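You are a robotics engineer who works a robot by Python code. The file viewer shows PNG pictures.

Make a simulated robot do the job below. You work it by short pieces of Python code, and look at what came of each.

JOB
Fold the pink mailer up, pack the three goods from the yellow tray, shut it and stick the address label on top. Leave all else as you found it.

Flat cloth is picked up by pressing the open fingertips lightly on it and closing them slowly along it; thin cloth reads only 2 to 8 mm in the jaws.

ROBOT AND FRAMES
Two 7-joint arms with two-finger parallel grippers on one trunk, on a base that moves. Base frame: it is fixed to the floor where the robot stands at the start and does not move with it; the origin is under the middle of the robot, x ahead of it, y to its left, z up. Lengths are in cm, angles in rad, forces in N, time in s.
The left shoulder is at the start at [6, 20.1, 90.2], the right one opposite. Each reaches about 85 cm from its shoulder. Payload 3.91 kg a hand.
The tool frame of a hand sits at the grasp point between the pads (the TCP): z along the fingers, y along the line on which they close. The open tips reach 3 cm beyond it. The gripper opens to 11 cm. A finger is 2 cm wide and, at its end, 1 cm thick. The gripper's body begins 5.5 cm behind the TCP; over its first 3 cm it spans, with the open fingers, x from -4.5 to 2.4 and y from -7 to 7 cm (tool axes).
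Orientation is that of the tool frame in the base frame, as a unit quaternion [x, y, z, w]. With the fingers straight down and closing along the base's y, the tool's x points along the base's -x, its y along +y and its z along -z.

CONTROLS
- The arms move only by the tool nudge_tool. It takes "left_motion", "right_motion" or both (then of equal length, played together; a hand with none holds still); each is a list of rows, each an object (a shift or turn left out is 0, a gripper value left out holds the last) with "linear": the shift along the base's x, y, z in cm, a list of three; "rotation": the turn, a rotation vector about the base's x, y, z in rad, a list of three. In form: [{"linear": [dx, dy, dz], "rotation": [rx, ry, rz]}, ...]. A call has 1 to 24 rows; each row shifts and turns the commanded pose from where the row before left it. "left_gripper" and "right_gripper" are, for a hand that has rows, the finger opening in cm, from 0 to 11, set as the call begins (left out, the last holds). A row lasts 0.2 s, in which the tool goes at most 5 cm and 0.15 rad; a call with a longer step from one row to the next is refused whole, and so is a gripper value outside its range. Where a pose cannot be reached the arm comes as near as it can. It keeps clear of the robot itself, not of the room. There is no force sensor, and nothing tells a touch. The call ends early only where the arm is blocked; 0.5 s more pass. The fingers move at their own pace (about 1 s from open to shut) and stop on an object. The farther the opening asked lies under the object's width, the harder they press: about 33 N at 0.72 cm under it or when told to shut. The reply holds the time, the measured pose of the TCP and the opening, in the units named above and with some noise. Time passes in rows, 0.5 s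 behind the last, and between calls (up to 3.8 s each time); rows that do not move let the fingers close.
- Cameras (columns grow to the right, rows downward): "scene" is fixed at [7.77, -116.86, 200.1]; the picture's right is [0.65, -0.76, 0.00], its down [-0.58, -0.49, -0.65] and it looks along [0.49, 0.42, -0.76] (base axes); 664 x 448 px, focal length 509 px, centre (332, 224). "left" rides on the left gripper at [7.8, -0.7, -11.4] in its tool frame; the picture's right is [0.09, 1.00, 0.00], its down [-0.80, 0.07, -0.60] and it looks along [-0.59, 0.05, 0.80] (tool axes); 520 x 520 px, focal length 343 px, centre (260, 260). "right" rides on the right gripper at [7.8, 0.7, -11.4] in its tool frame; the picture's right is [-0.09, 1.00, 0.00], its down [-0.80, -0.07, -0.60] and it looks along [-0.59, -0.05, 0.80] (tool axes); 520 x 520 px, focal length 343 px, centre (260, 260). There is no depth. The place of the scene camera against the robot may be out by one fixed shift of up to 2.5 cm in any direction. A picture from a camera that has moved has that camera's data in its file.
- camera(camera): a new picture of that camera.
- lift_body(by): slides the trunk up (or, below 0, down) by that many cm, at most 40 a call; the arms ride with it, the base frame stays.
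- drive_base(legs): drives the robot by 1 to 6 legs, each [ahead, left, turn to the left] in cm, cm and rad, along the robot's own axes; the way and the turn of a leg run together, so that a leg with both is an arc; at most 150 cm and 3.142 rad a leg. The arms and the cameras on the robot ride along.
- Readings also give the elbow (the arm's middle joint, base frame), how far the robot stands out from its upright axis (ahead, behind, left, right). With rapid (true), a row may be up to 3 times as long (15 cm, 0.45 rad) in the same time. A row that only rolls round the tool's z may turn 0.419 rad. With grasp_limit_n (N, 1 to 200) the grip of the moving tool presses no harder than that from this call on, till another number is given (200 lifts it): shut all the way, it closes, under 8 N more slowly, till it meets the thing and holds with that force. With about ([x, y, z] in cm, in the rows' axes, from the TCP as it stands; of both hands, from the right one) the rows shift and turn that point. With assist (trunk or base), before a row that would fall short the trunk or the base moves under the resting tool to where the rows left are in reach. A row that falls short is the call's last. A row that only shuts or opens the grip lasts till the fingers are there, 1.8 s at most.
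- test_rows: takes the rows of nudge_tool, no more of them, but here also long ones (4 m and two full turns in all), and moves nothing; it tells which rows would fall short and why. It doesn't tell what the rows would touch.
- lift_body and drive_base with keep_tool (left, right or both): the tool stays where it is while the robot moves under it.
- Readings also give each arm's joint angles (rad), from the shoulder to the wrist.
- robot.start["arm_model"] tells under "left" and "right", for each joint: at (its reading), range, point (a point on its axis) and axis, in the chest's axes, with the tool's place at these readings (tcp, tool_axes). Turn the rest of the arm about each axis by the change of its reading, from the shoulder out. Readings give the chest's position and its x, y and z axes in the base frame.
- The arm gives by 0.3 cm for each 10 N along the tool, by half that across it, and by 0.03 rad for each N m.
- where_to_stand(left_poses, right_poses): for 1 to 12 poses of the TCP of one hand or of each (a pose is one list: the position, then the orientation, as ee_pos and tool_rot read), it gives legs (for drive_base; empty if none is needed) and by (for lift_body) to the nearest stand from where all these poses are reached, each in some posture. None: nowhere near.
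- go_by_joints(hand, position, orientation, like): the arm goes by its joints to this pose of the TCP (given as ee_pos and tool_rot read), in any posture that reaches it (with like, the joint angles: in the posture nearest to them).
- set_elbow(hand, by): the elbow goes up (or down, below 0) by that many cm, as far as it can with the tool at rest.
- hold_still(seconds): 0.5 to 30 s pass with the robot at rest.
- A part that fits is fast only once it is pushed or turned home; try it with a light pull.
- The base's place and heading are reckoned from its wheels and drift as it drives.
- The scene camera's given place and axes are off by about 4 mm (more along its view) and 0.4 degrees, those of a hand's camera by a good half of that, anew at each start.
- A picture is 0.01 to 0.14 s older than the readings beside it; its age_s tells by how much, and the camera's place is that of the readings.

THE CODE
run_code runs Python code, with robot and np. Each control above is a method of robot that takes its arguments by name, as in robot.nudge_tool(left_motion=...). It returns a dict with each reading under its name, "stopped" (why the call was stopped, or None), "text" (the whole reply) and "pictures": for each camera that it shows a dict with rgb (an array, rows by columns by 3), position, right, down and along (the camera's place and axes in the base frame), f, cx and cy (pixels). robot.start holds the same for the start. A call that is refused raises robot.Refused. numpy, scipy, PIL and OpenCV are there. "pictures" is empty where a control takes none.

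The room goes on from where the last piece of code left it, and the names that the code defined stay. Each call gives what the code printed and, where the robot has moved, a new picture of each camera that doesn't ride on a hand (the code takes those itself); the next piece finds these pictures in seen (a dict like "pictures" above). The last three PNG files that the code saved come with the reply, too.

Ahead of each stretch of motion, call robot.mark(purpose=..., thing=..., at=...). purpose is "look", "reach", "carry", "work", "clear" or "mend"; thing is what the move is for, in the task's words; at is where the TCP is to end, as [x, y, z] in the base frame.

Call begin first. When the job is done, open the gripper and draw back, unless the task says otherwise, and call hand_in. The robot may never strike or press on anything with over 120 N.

Request:
begin()

```text
The code runs in /workdir/runs/start0.
time_s: 0.0
left_ee_pos: [32.1, 31.14, 113.5]
left_tool_rot: [-0.001, 1.0, 0.0, -0.001]
left_grip_width: 11.01
left_joint angles: [-0.131, -0.08, 0.042, 1.281, -0.372, 1.976, 0.031]
left_elbow: [3.19, 31.98, 121.9]
right_ee_pos: [36.05, -37.56, 112.06]
right_tool_rot: [0.0, 1.0, 0.0, -0.001]
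right_grip_width: 11.01
right_joint angles: [0.077, 0.035, 0.017, 1.143, -0.374, 1.918, -0.195]
right_elbow: [7.2, -31.91, 121.82]
trunk travel left (down, up): [-34.6, 24.4]
robot x, y, heading: [-0.15, 0.13, 0.002]
stands out: [40.6, 28.7, 38.4, 44.5]
chest position: [0.03, 0.01, 90.25]
chest axes: [[1.0, 0.0, -0.001], [0.0, 1.0, 0.0001], [0.001, -0.0001, 1.0]]
at 0 s; pictures: scene
```

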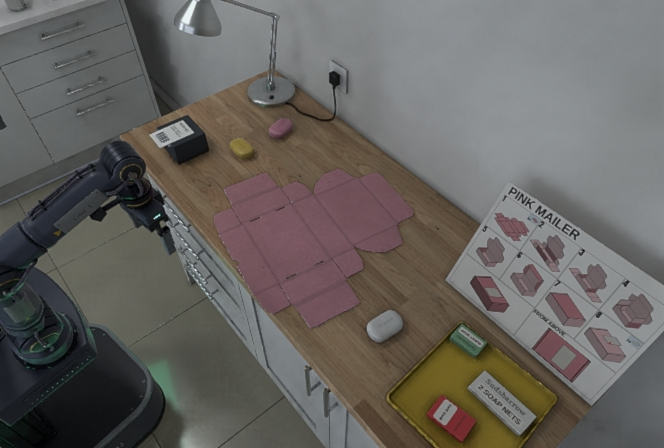

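```python
import json
from PIL import Image
print(robot.start.keys())
print(robot.start['text'])
print(json.dumps(robot.start['arm_model'],indent=0,default=str)[:5000])
r=robot.camera(camera='scene'); p=r['pictures']['scene']
print({k:v for k,v in p.items() if k!='rgb'})
Image.fromarray(p['rgb']).resize((1992,1344),Image.LANCZOS).save('s.png')
for c in ['left','right']:
    r=robot.camera(camera=c); p=r['pictures'][c]
    print({k:v for k,v in p.items() if k!='rgb'})
    Image.fromarray(p['rgb']).resize((1040,1040),Image.LANCZOS).save(c+'.png')
```

```text
dict_keys(['stopped', 'text', 'time_s', 'left_ee_pos', 'left_tool_rot', 'left_grip_width', 'left_joint angles', 'left_elbow', 'right_ee_pos', 'right_tool_rot', 'right_grip_width', 'right_joint angles', 'right_elbow', 'trunk travel left (down, up)', 'robot x, y, heading', 'stands out', 'chest position', 'chest axes', 'pictures', 'arm_model'])
time_s: 0.0
left_ee_pos: [32.1, 31.14, 113.5]
left_tool_rot: [-0.001, 1.0, 0.0, -0.001]
left_grip_width: 11.01
left_joint angles: [-0.131, -0.08, 0.042, 1.281, -0.372, 1.976, 0.031]
left_elbow: [3.19, 31.98, 121.9]
right_ee_pos: [36.05, -37.56, 112.06]
right_tool_rot: [0.0, 1.0, 0.0, -0.001]
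right_grip_width: 11.01
right_joint angles: [0.077, 0.035, 0.017, 1.143, -0.374, 1.918, -0.195]
right_elbow: [7.2, -31.91, 121.82]
trunk travel left (down, up): [-34.6, 24.4]
robot x, y, heading: [-0.15, 0.13, 0.002]
stands out: [40.6, 28.7, 38.4, 44.5]
chest position: [0.03, 0.01, 90.25]
chest axes: [[1.0, 0.0, -0.001], [0.0, 1.0, 0.0001], [0.001, -0.0001, 1.0]]
{
"left": {
"at": [
-0.13142,
-0.07976,
0.04136,
1.28142,
-0.37193,
1.97589,
0.03072
],
"range": [
[
-2.25147,
2.25147
],
[
-1.46608,
2.05949
],
[
-2.56563,
2.56563
],
[
0.03491,
2.6529
],
[
-2.86234,
2.86234
],
[
-2.00713,
2.00713
],
[
-3.00197,
3.00197
]
],
"point": [
[
5.93,
14.63,
-15.09
],
[
5.91,
20.15,
0.03
],
[
5.1,
23.72,
9.48
],
[
3.21,
32.04,
31.55
],
[
12.38,
31.76,
35.5
],
[
31.86,
31.17,
43.88
],
[
31.87,
31.16,
36.88
]
],
"axis": [
[
-0.0009,
0.343,
0.9394
],
[
0.1314,
0.9312,
-0.3399
],
[
0.0799,
-0.3517,
-0.9327
],
[
0.1722,
0.9265,
-0.3346
],
[
-0.9182,
0.0279,
-0.3951
],
[
0.0308,
0.9995,
-0.0008
],
[
-0.0009,
0.0008,
1.0
]
],
"slides": [
false,
false,
false,
false,
false,
false,
false
],
"tcp": [
31.88,
31.15,
23.38
],
"tool_axes": [
[
-1.0,
0.0001,
-0.0009
],
[
0.0001,
1.0,
-0.0008
],
[
0.0009,
-0.0008,
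-1.0
]
]
},
"right": {
"at": [
0.07679,
0.03456,
0.01833,
1.14389,
-0.37298,
1.91829,
-0.19495
],
"range": [
[
-2.25147,
2.25147
],
[
-1.46608,
2.05949
],
[
-2.56563,
2.56563
],
[
0.03491,
2.6529
],
[
-2.86234,
2.86234
],
[
-2.00713,
2.00713
],
[
-3.00197,
3.00197
]
],
"point": [
[
5.93,
-14.61,
-15.09
],
[
5.91,
-20.13,
0.03
],
[
6.25,
-23.63,
9.54
],
[
7.05,
-31.8,
31.73
],
[
16.25,
-33.61,
35.14
],
[
35.82,
-37.48,
42.39
],
[
35.82,
-37.48,
35.39
]
],
"axis": [
[
0.0009,
0.3428,
-0.9394
],
[
0.0764,
0.9366,
0.3419
],
[
0.0335,
-0.3451,
0.938
],
[
0.0583,
0.9376,
0.3429
],
[
0.9221,
-0.1822,
0.3415
],
[
0.1937,
0.9811,
0.0003
],
[
0.001,
0.0001,
-1.0
]
],
"slides": [
false,
false,
false,
false,
false,
false,
false
],
"tcp": [
35.84,
-37.48,
21.89
],
"tool_axes": [
[
-1.0,
0.0,
-0.001
],
[
0.0,
1.0,
0.0001
],
[
0.001,
0.0001,
-1.0
]
]
}
}
{'position': array([   7.77, -116.86,  200.1 ]), 'right': array([ 0.6516, -0.7586,  0.    ]), 'down': array([-0.576 , -0.4948, -0.6507]), 'along': array([ 0.4936,  0.424 , -0.7593]), 'f': 509.1, 'cx': 332.0, 'cy': 224.0, 'age_s': 0.016}
{'position': array([ 24.21,  30.43, 124.77]), 'right': array([-0.0872,  0.9962, -0.0013]), 'down': array([0.8019, 0.071 , 0.5933]), 'along': array([ 0.5911,  0.0508, -0.805 ]), 'f': 342.8, 'cx': 260.0, 'cy': 260.0, 'age_s': 0.041}
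{'position': array([ 28.29, -36.76, 123.51]), 'right': array([8.90e-02, 9.96e-01, 8.00e-04]), 'down': array([ 0.801 , -0.072 ,  0.5944]), 'along': array([ 0.5921, -0.0523, -0.8042]), 'f': 342.8, 'cx': 260.0, 'cy': 260.0, 'age_s': 0.044}
at 0 s; pictures: s.png, left.png, right.png
```

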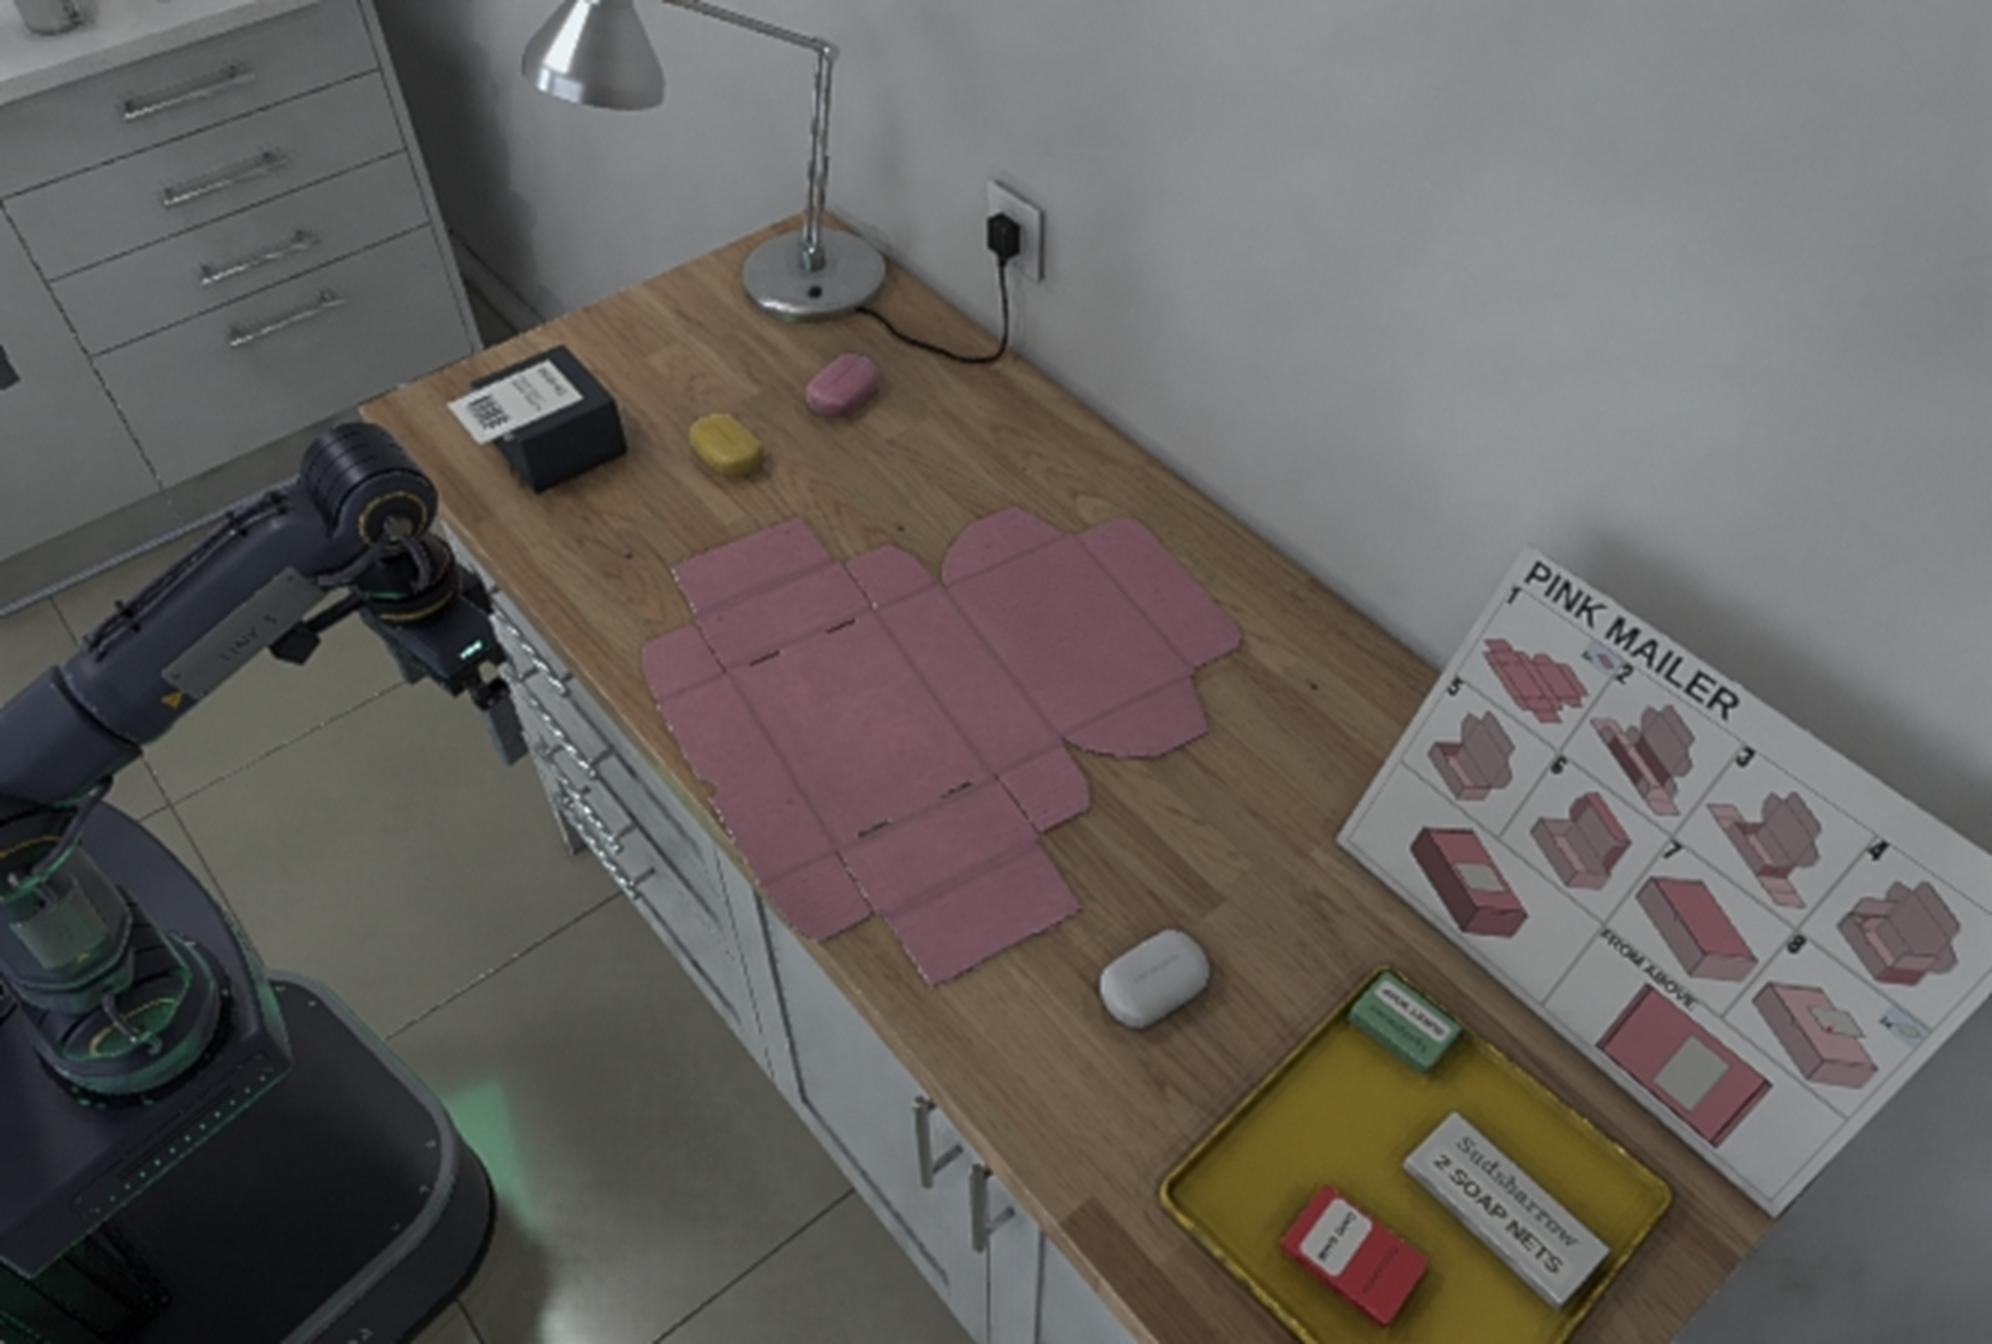

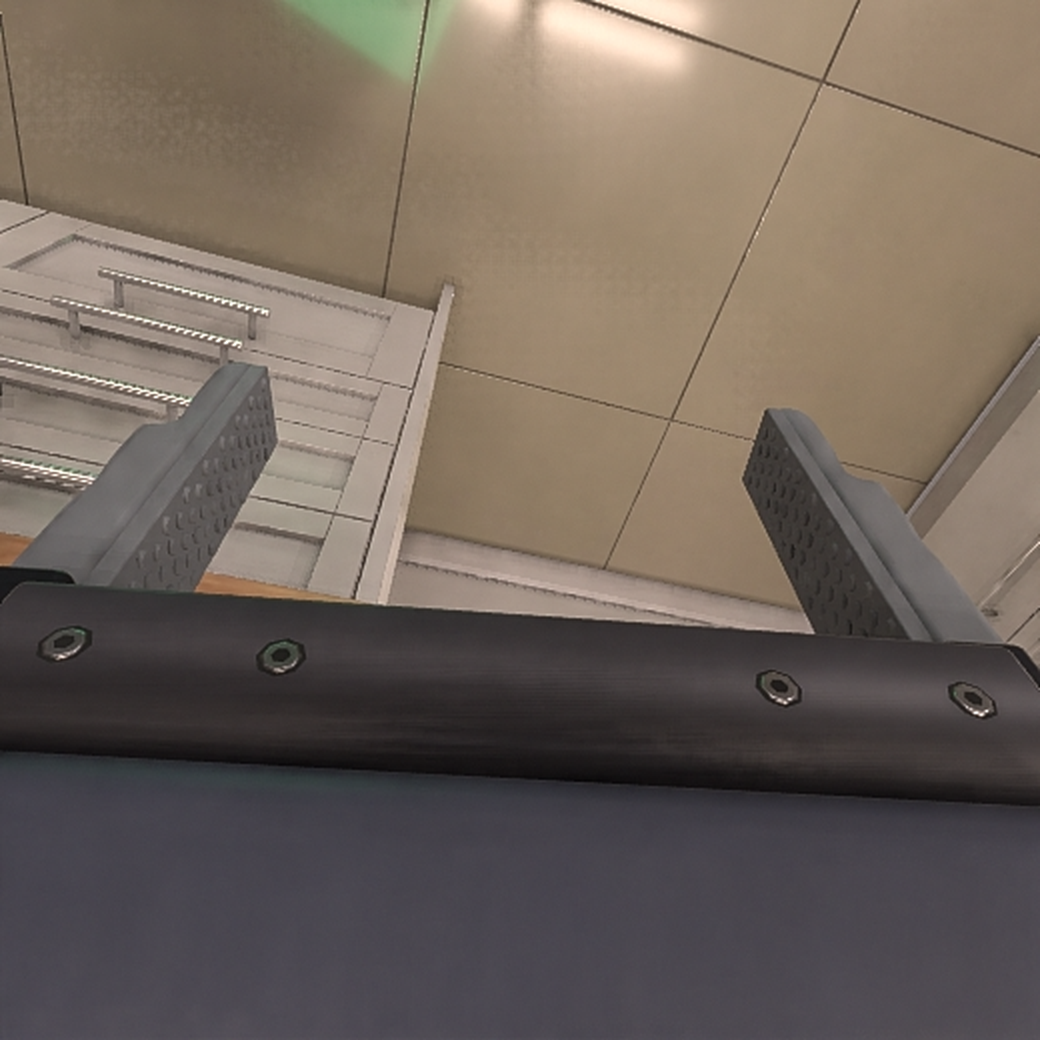

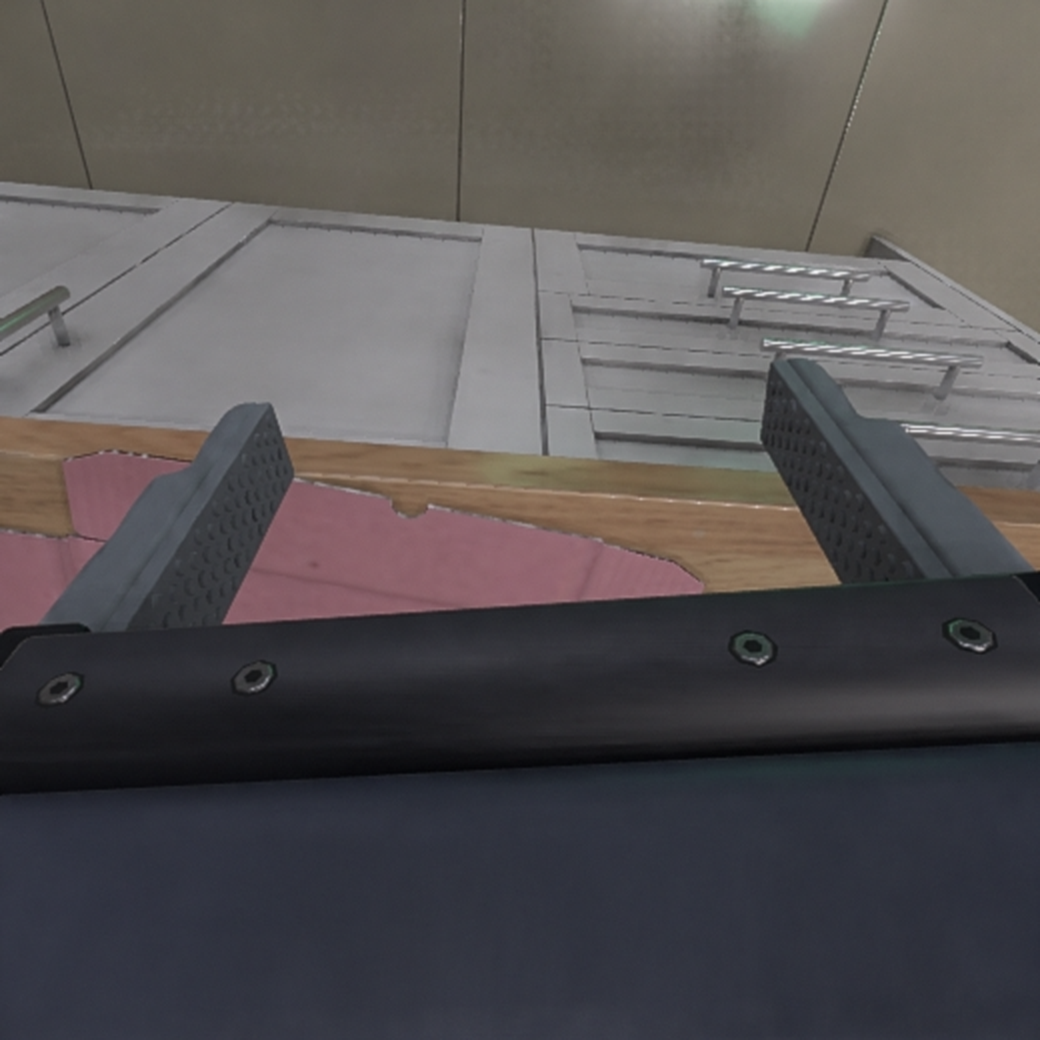

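```python
import cv2, time
def avg(cam,n=12):
    acc=0
    for i in range(n):
        p=robot.camera(camera=cam)['pictures'][cam]
        acc=acc+p['rgb'].astype(float)
    p=dict(p); p['rgb']=acc/n
    return p
S0=avg('scene',20)
print(robot.camera(camera='scene')['time_s'])
def crop(p,box,scale,name,gain=1.0):
    im=np.clip(p['rgb']*gain,0,255).astype(np.uint8)
    x0,y0,x1,y1=box
    I=Image.fromarray(im).crop(box).resize((int((x1-x0)*scale),int((y1-y0)*scale)),Image.BICUBIC)
    I.save(name); return I
crop(S0,(440,175,664,410),7,'a.png',1.5)
crop(S0,(200,160,430,340),8,'b.png',1.5)
```

```text
Traceback (most recent call last):
  File "code2", line 11, in <module>
    print(robot.camera(camera='scene')['time_s'])
          ~~~~~~~~~~~~~~~~~~~~~~~~~~~~^^^^^^^^^^
KeyError: 'time_s'
at 0 s; pictures: none, as the robot has not moved
```

```python
def crop(p,box,scale,name,gain=1.0):
    im=np.clip(p['rgb']*gain,0,255).astype(np.uint8)
    x0,y0,x1,y1=box
    I=Image.fromarray(im).crop(box).resize((int((x1-x0)*scale),int((y1-y0)*scale)),Image.BICUBIC)
    I.save(name); return I
crop(S0,(440,175,664,410),7,'a.png',1.5)
crop(S0,(200,160,430,340),8,'b.png',1.5)
```

```text
at 0 s; pictures: a.png, b.png
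```

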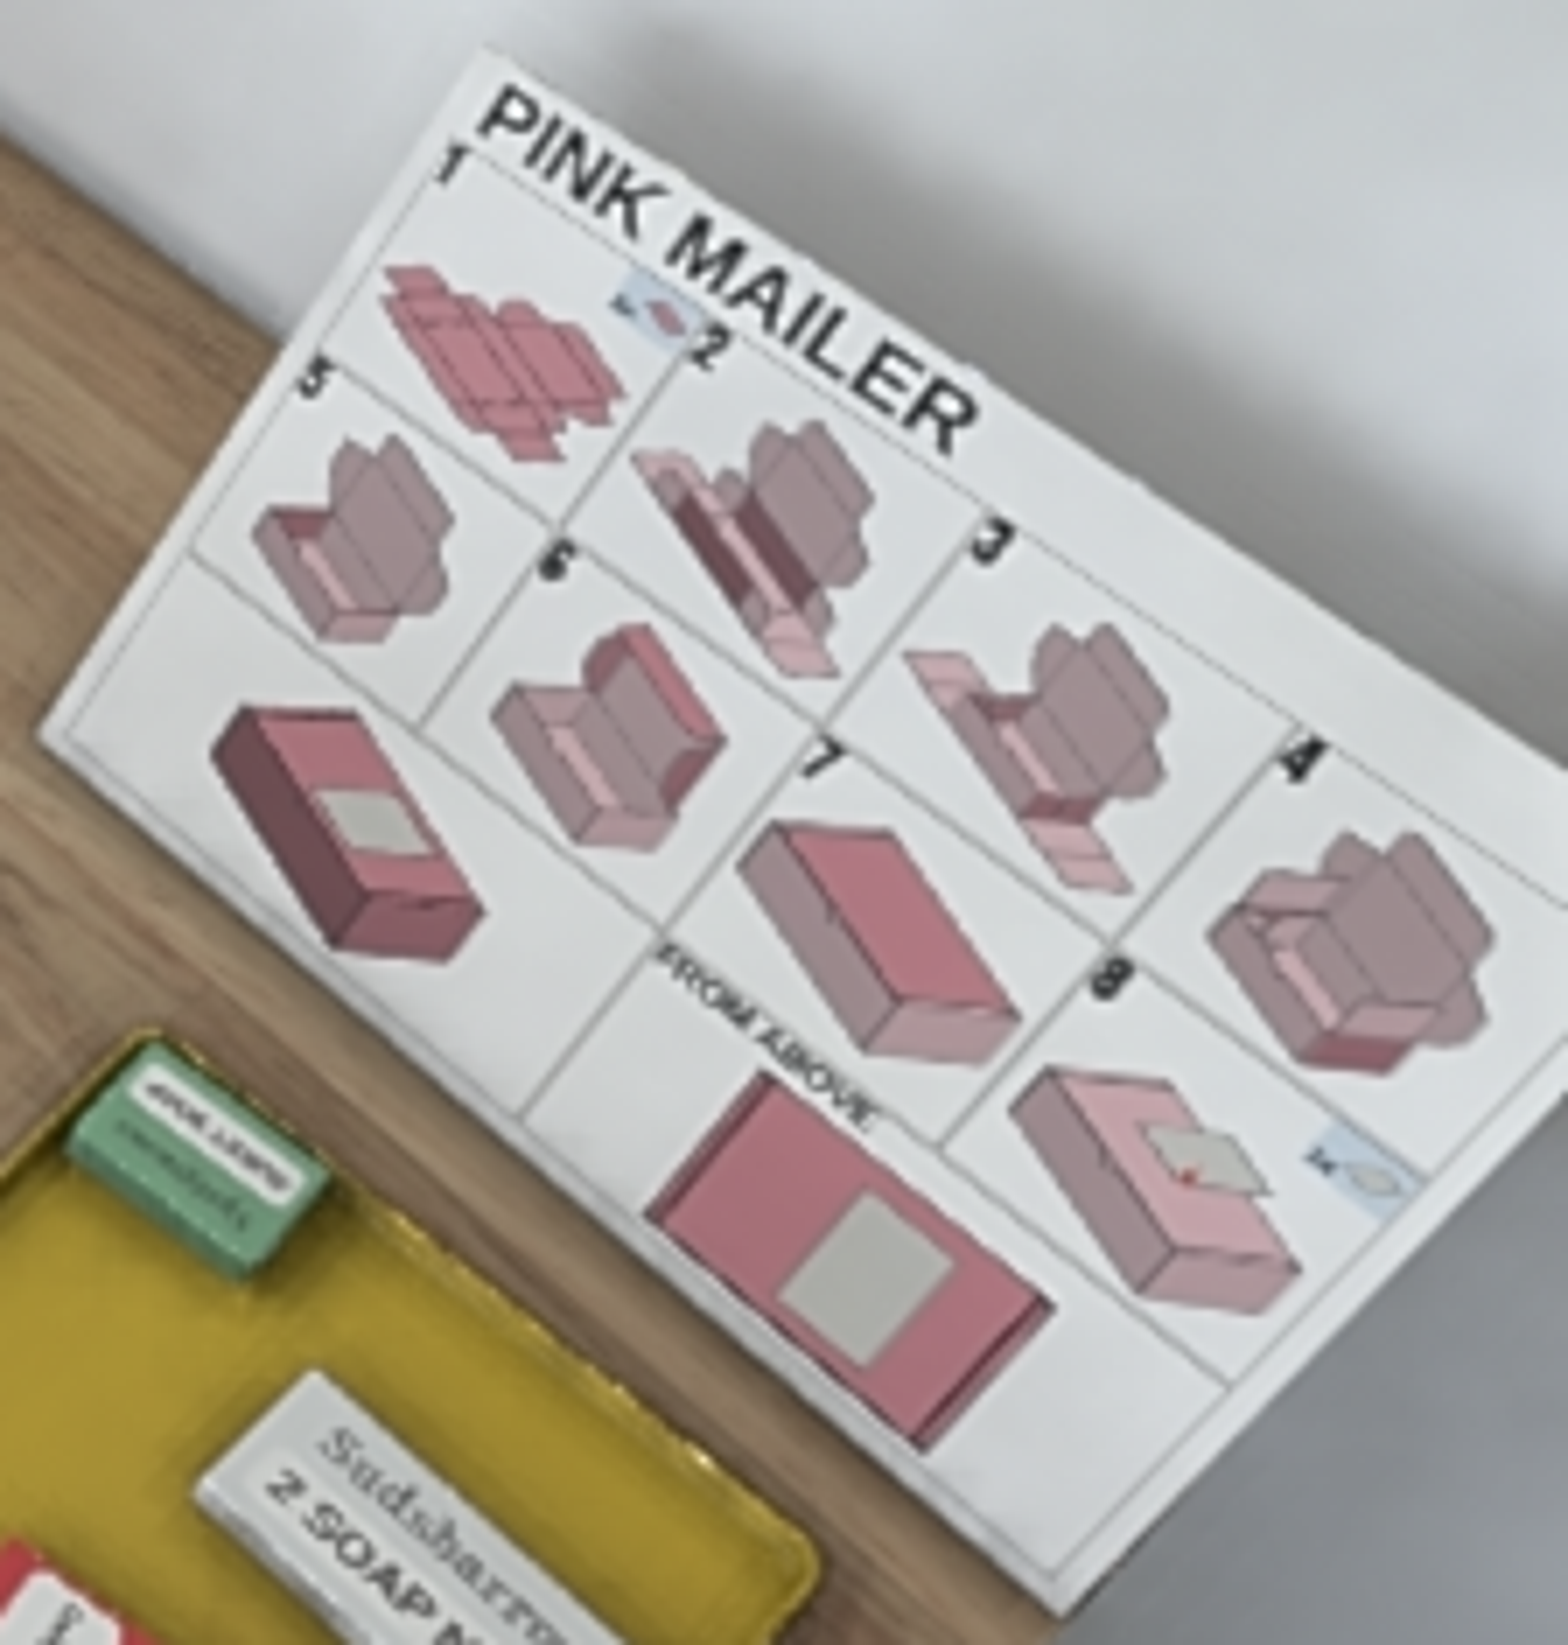

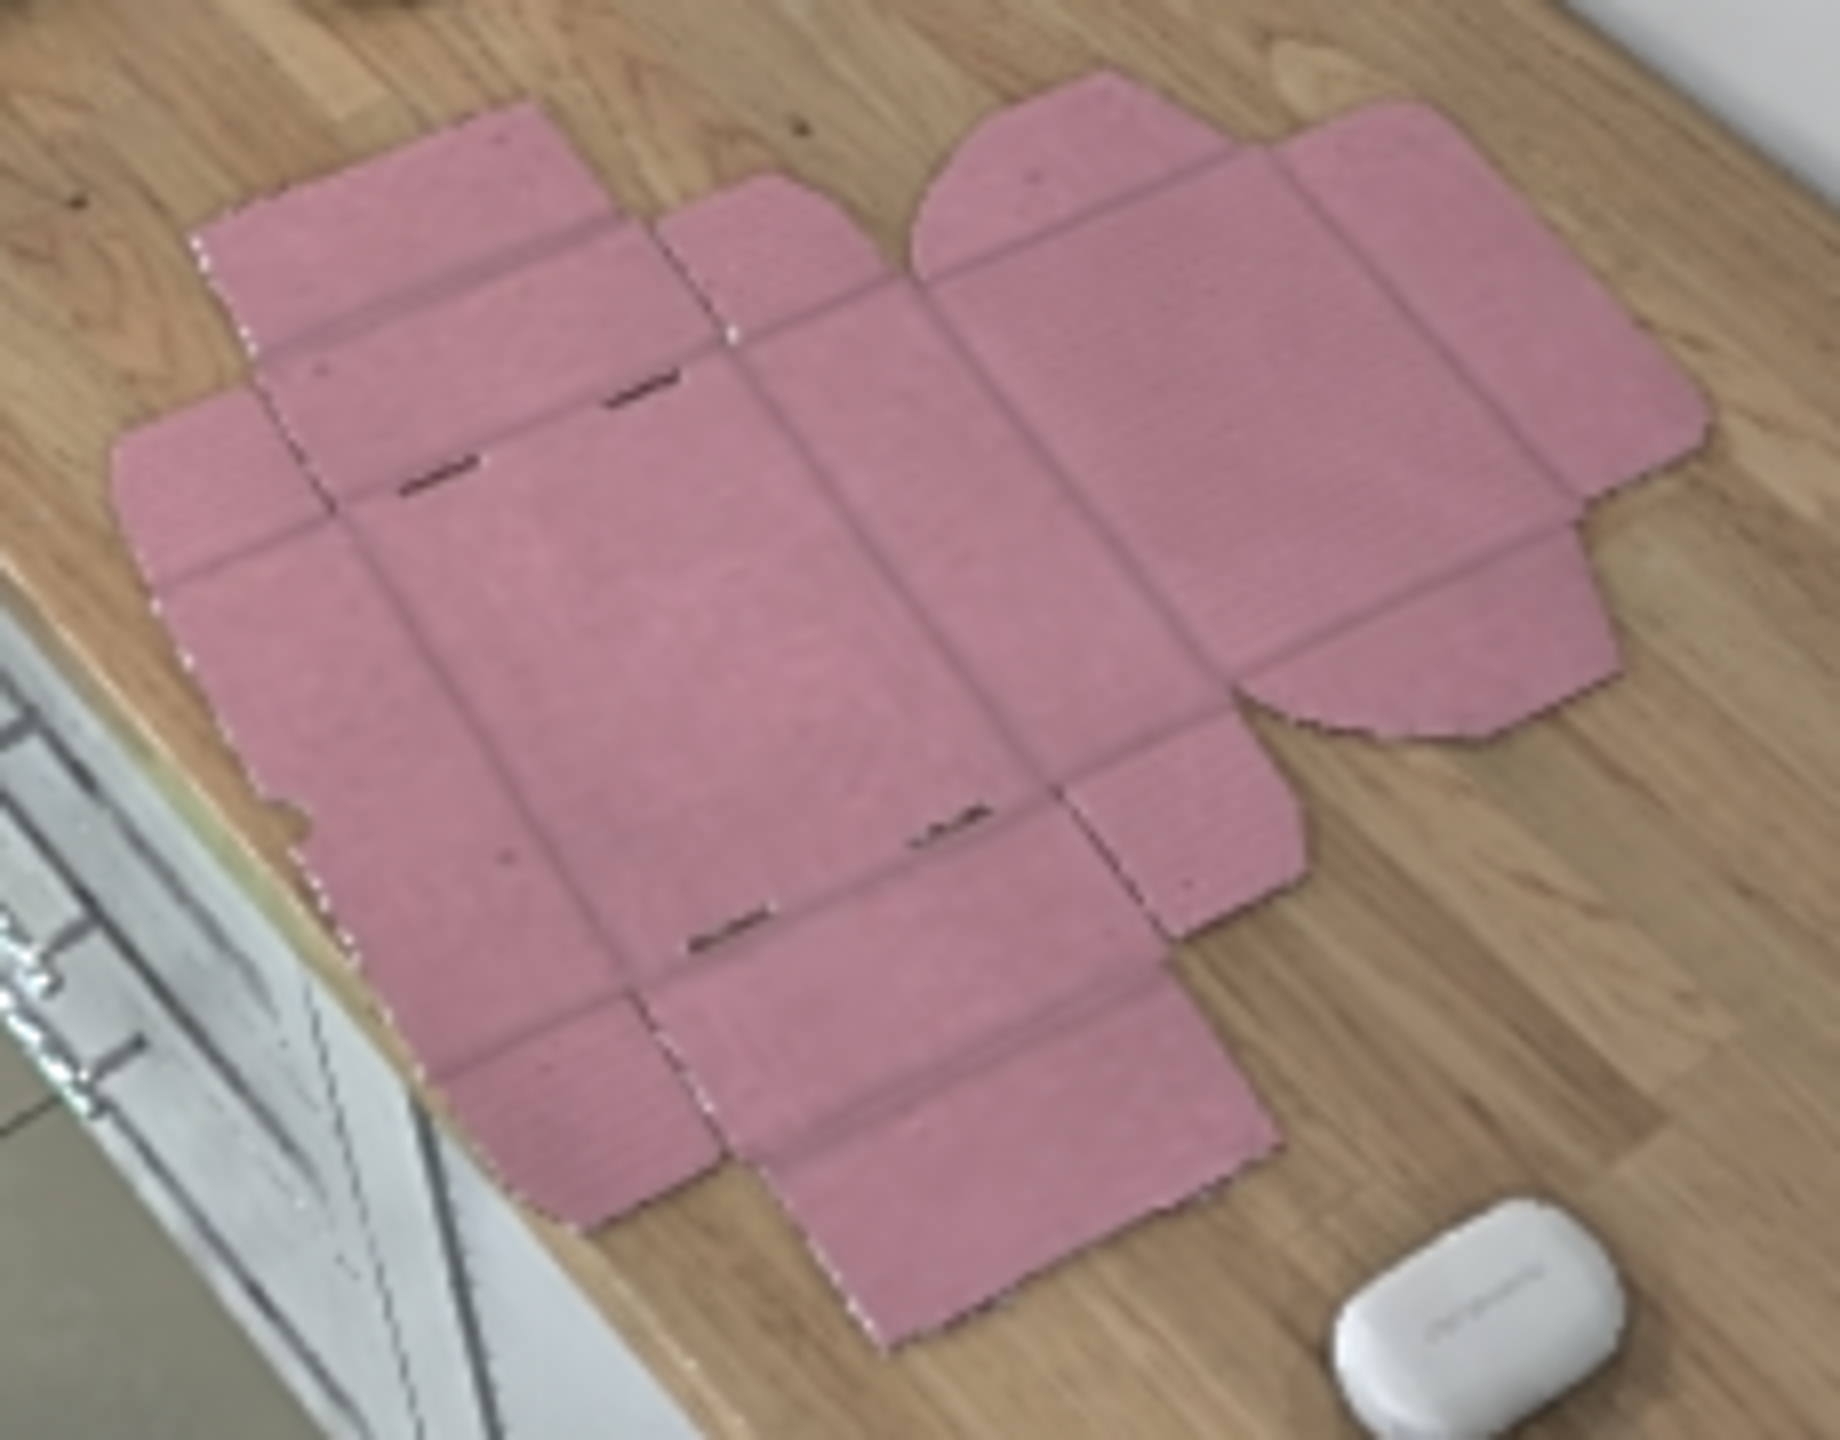

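```python
from scipy.spatial.transform import Rotation as Rot
def ray(p,u,v):
    d=p['along']+p['right']*(u-p['cx'])/p['f']+p['down']*(v-p['cy'])/p['f']
    return np.array(p['position'],float),d/np.linalg.norm(d)
def onz(p,u,v,z):
    o,d=ray(p,u,v); return o+d*(z-o[2])/d[2]
def proj(p,X):
    X=np.asarray(X,float)-p['position']
    zz=X@p['along']
    return np.stack([p['cx']+p['f']*(X@p['right'])/zz,p['cy']+p['f']*(X@p['down'])/zz],-1)
def tri(rays):
    A=np.zeros((3,3));b=np.zeros(3)
    for o,d in rays:
        M=np.eye(3)-np.outer(d,d);A+=M;b+=M@o
    X=np.linalg.solve(A,b)
    return X,[round(float(np.linalg.norm(np.cross(X-o,d))),2) for o,d in rays]
# card
src=np.float32([[440+483/7,175+45/7],[440+1060/7,175+1620/7],[440+38/7,175+738/7],[440+1297/7,175+722/7]])
# use grid points: cell corners
src=np.float32([[440+465/7,175+145/7],[440+1297/7,175+722/7],[440+1110/7,175+942/7],[440+325/7,175+360/7]])
src=np.float32([[440+465/7,175+145/7],[440+1297/7,175+722/7],[440+1230/7,175+1388/7],[440+188/7,175+550/7]])-0.5
dst=np.float32([[60,200],[60+3*420,200],[60+4*420,200+2*380],[60,200+2*380]])
H=cv2.getPerspectiveTransform(src,dst)
im=np.clip(S0['rgb']*1.5,0,255).astype(np.uint8)
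Image.fromarray(cv2.warpPerspective(im,H,(1800,1420),flags=cv2.INTER_CUBIC)).save('a.png')
R0=avg('right',10)
crop(R0,(0,180,400,330),4.5,'b.png',1.3)
crop(S0,(130,100,240,180),12,'c.png',1.5)
```

```text
at 0 s; pictures: a.png, b.png, c.png
```

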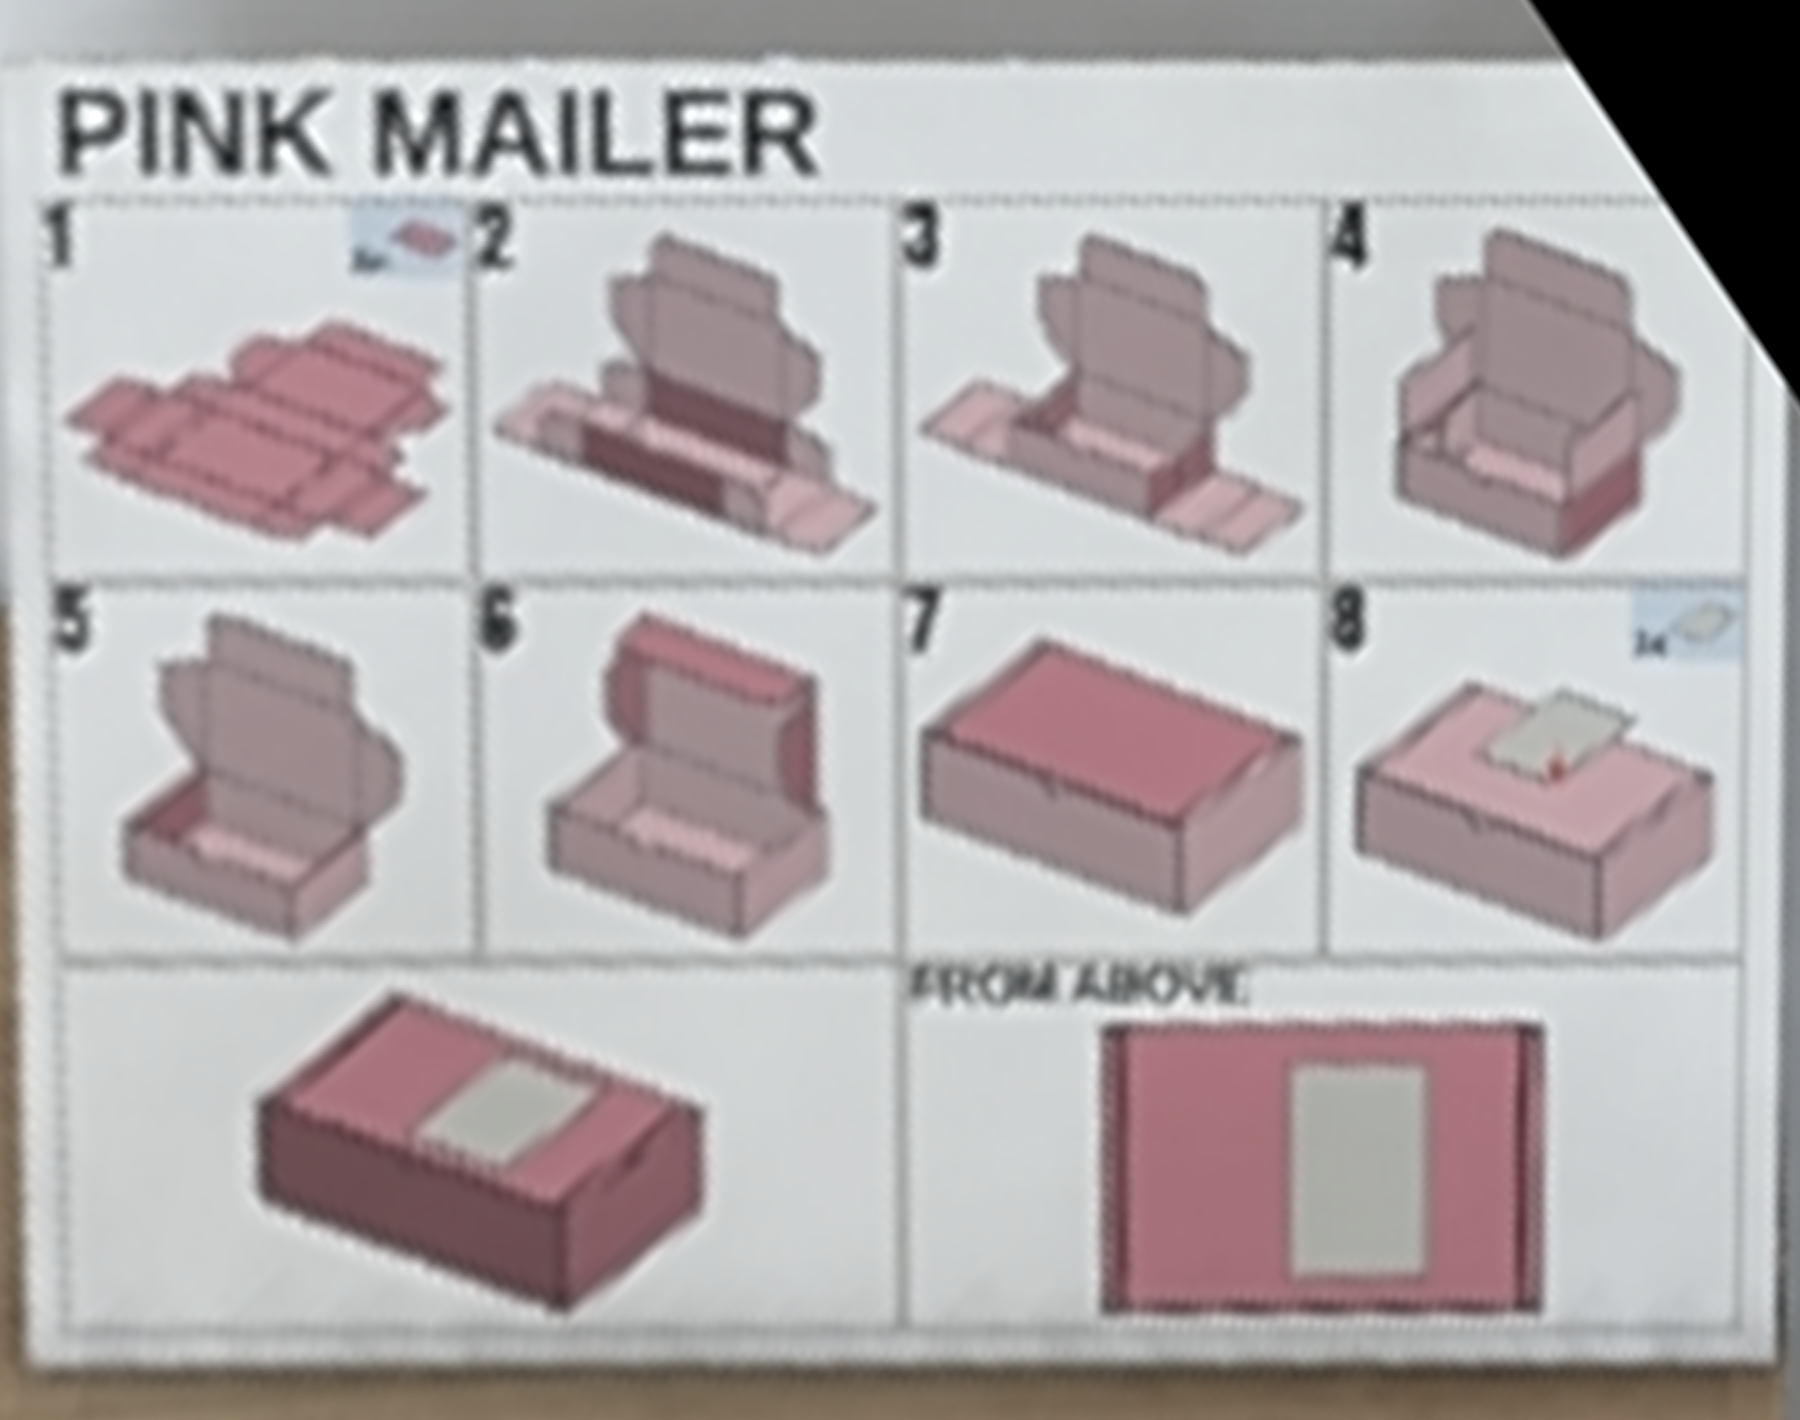

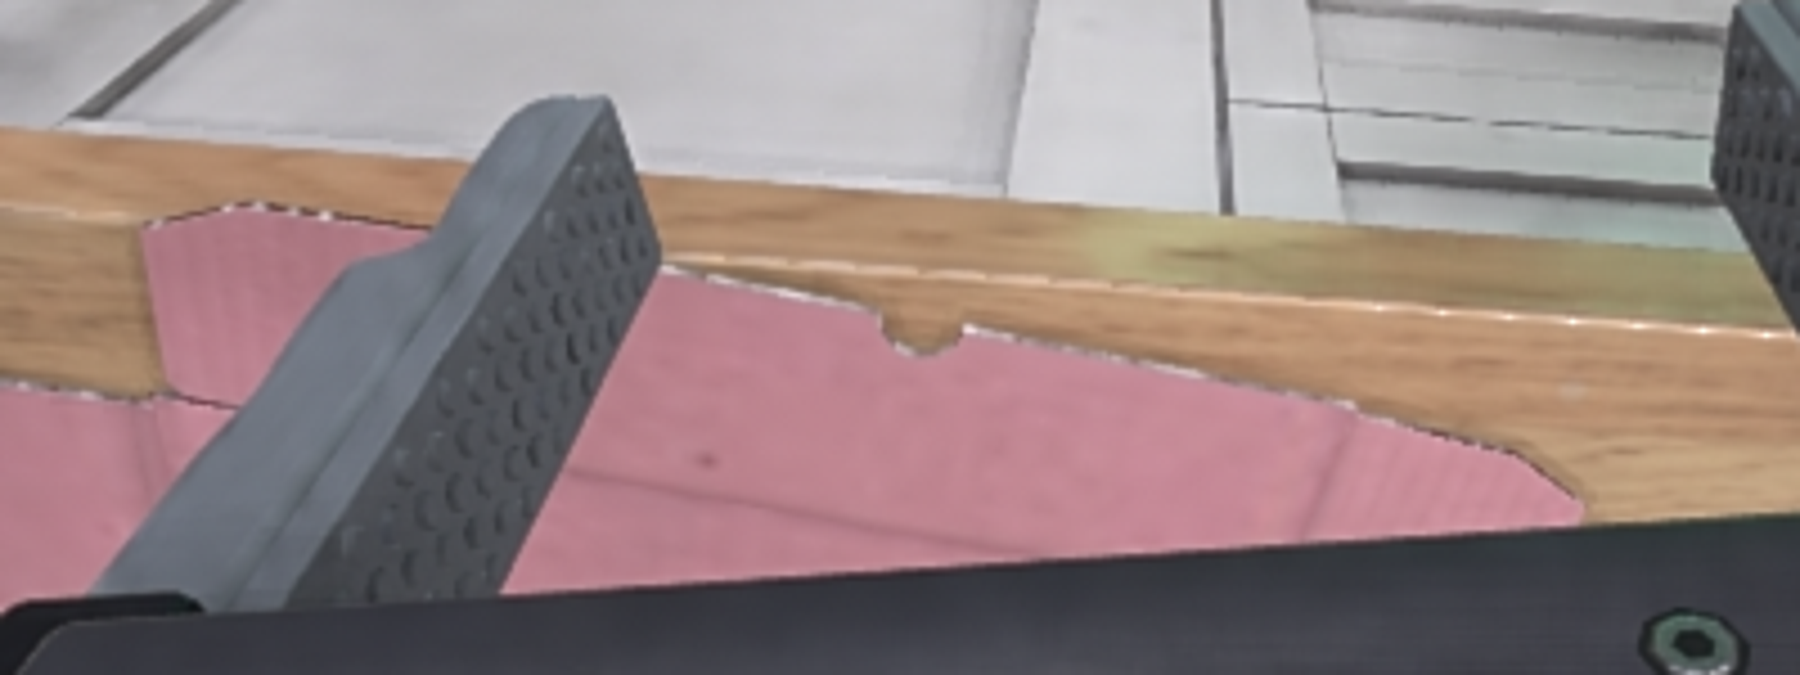

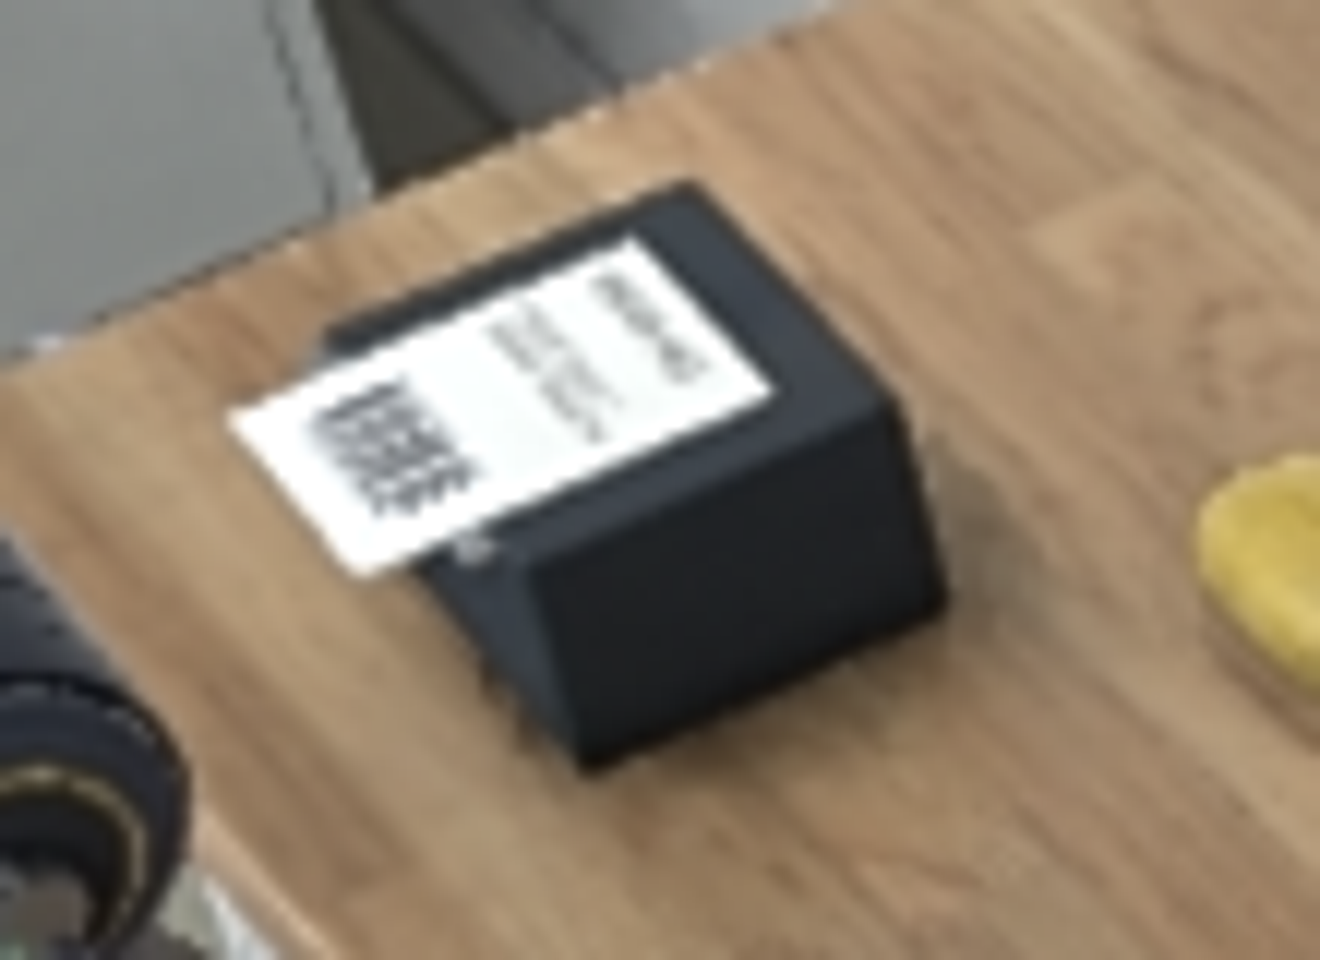

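```python
pairs={'spot':((507,857),(707,460)),'rearch':((585,1235),(143,228)),'rearc':((728,1158),(165,392)),'learch':((118,440),(1583,503)),'lcrease':((150,592),(1355,410))}
for k,(a,b) in pairs.items():
    X,e=tri([ray(S0,200+a[0]/8,160+a[1]/8),ray(R0,b[0]/4.5,180+b[1]/4.5)])
    print(k,X.round(2),e)
def ortho(p,z,x0,x1,y0,y1,s,name=None,gain=1.4,grid=5):
    # top view: up = +x, right = -y
    xs=x1-(np.arange(int((x1-x0)*s))+.5)/s; ys=y1-(np.arange(int((y1-y0)*s))+.5)/s
    Y,X=np.meshgrid(ys,xs)
    P=np.stack([X,Y,np.full_like(X,z)],-1)
    uv=proj(p,P).astype(np.float32)-0.5
    im=cv2.remap(np.clip(p['rgb']*gain,0,255).astype(np.uint8),uv[...,0],uv[...,1],cv2.INTER_CUBIC)
    if grid:
        for x in np.arange(np.ceil(x0/grid)*grid,x1,grid):
            for y in np.arange(np.ceil(y0/grid)*grid,y1,grid):
                cv2.drawMarker(im,(int((y1-y)*s),int((x1-x)*s)),(0,0,255),cv2.MARKER_CROSS,7,1)
            cv2.putText(im,'%g'%x,(2,int((x1-x)*s)),0,0.5,(0,0,255),1)
        for y in np.arange(np.ceil(y0/grid)*grid,y1,grid):
            cv2.putText(im,'%g'%y,(int((y1-y)*s)-10,14),0,0.5,(0,0,255),1)
    if name: Image.fromarray(im).save(name)
    return im
ortho(S0,90,40,115,-125,35,12,'a.png');
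```

```text
spot [ 55.3  -52.02  90.64] [0.43, 0.43]
rearch [ 46.7  -64.04  90.73] [0.55, 0.55]
rearc [ 51.45 -65.65  91.05] [0.51, 0.51]
learch [ 59.93 -27.18  89.44] [0.2, 0.2]
lcrease [ 55.65 -33.84  89.82] [0.31, 0.31]
at 0 s; pictures: a.png
```

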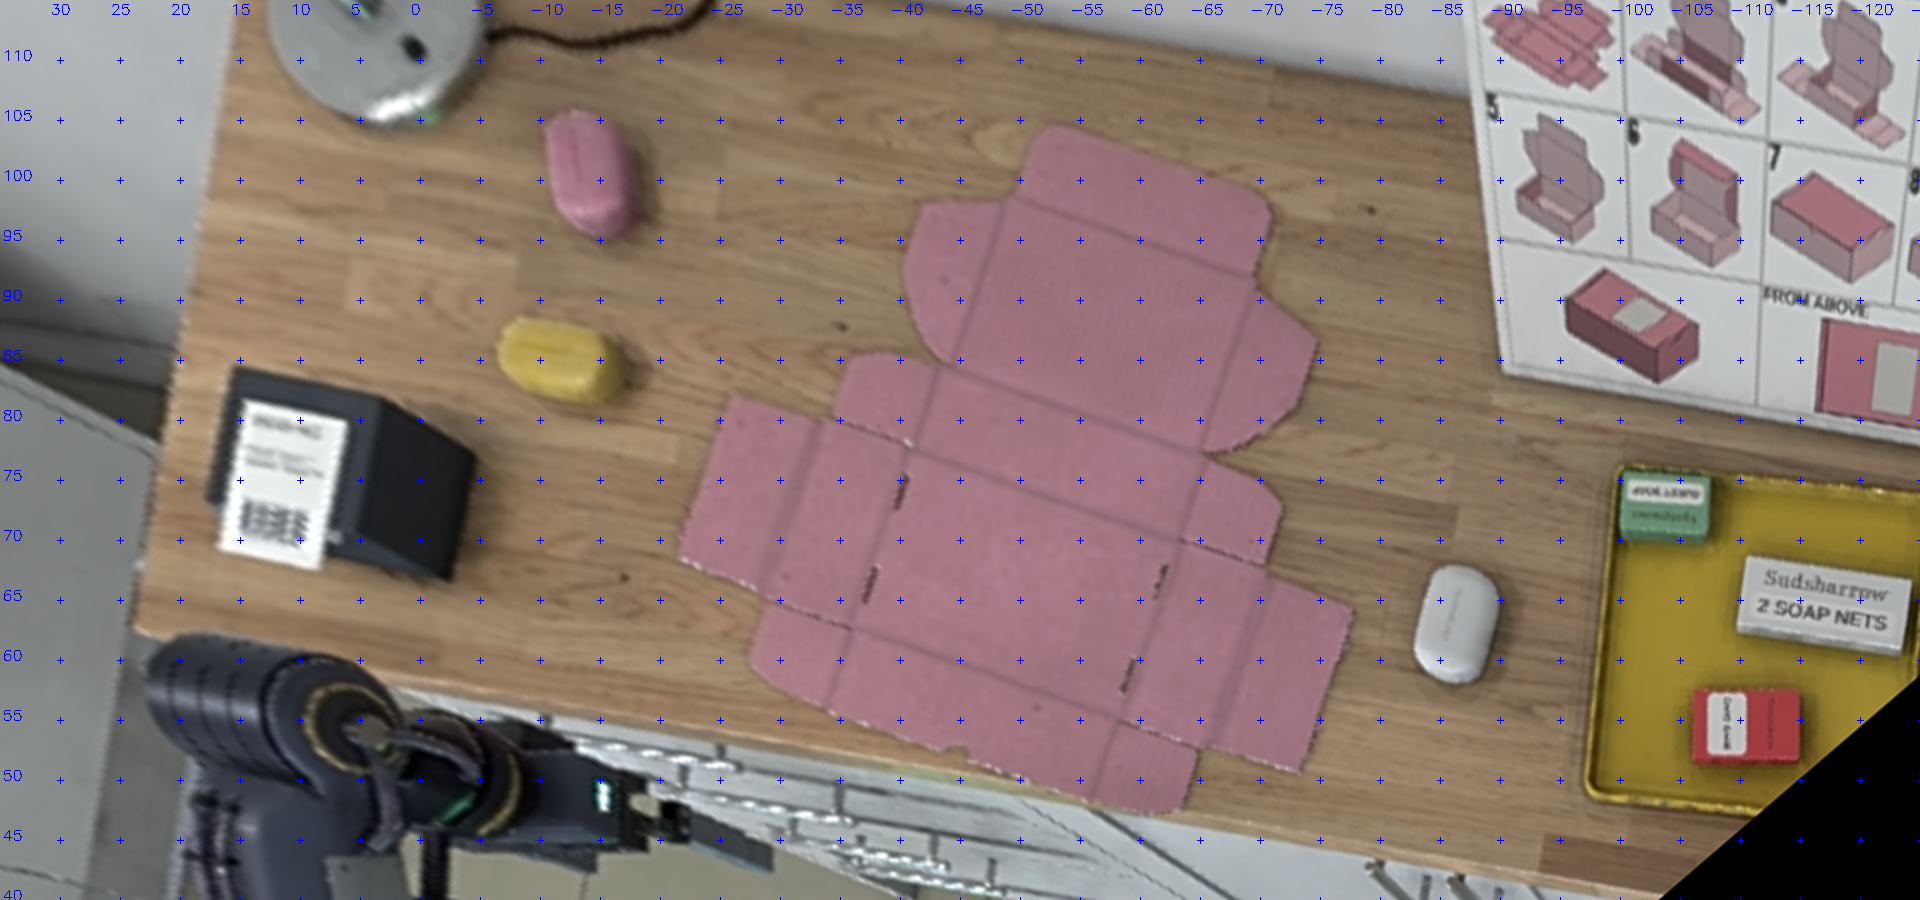

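```python
im=np.clip(S0['rgb']*2.2,0,255).astype(np.uint8)
box=(70,130,200,270);sc=10
I=np.array(Image.fromarray(im).crop(box).resize(((box[2]-box[0])*sc,(box[3]-box[1])*sc),Image.BICUBIC))
T=np.array(robot.start['right_ee_pos']);Rm=Rot.from_quat(robot.start['right_tool_rot']).as_matrix()
def P2(p,X,box,sc): 
    q=proj(p,X);return (int((q[0]-box[0])*sc),int((q[1]-box[1])*sc))
for v in [(0,0,0),(1,5.5,3),(-1,5.5,3),(1,-5.5,3),(-1,-5.5,3),(7.8,.7,-11.4),(0,0,-20.5),(0,0,-13.5),(-4.5,-7,-5.5),(2.4,-7,-5.5),(-4.5,7,-5.5),(2.4,7,-5.5)]:
    cv2.circle(I,P2(S0,T+Rm@np.array(v),box,sc),5,(255,0,0),-1)
Image.fromarray(I).save('a.png')
ortho(S0,22,-40,70,-70,50,10,'b.png',gain=2.2,grid=10);
crop(S0,(380,310,570,448),9,'c.png',1.5)
```

```text
at 0 s; pictures: a.png, b.png, c.png
```

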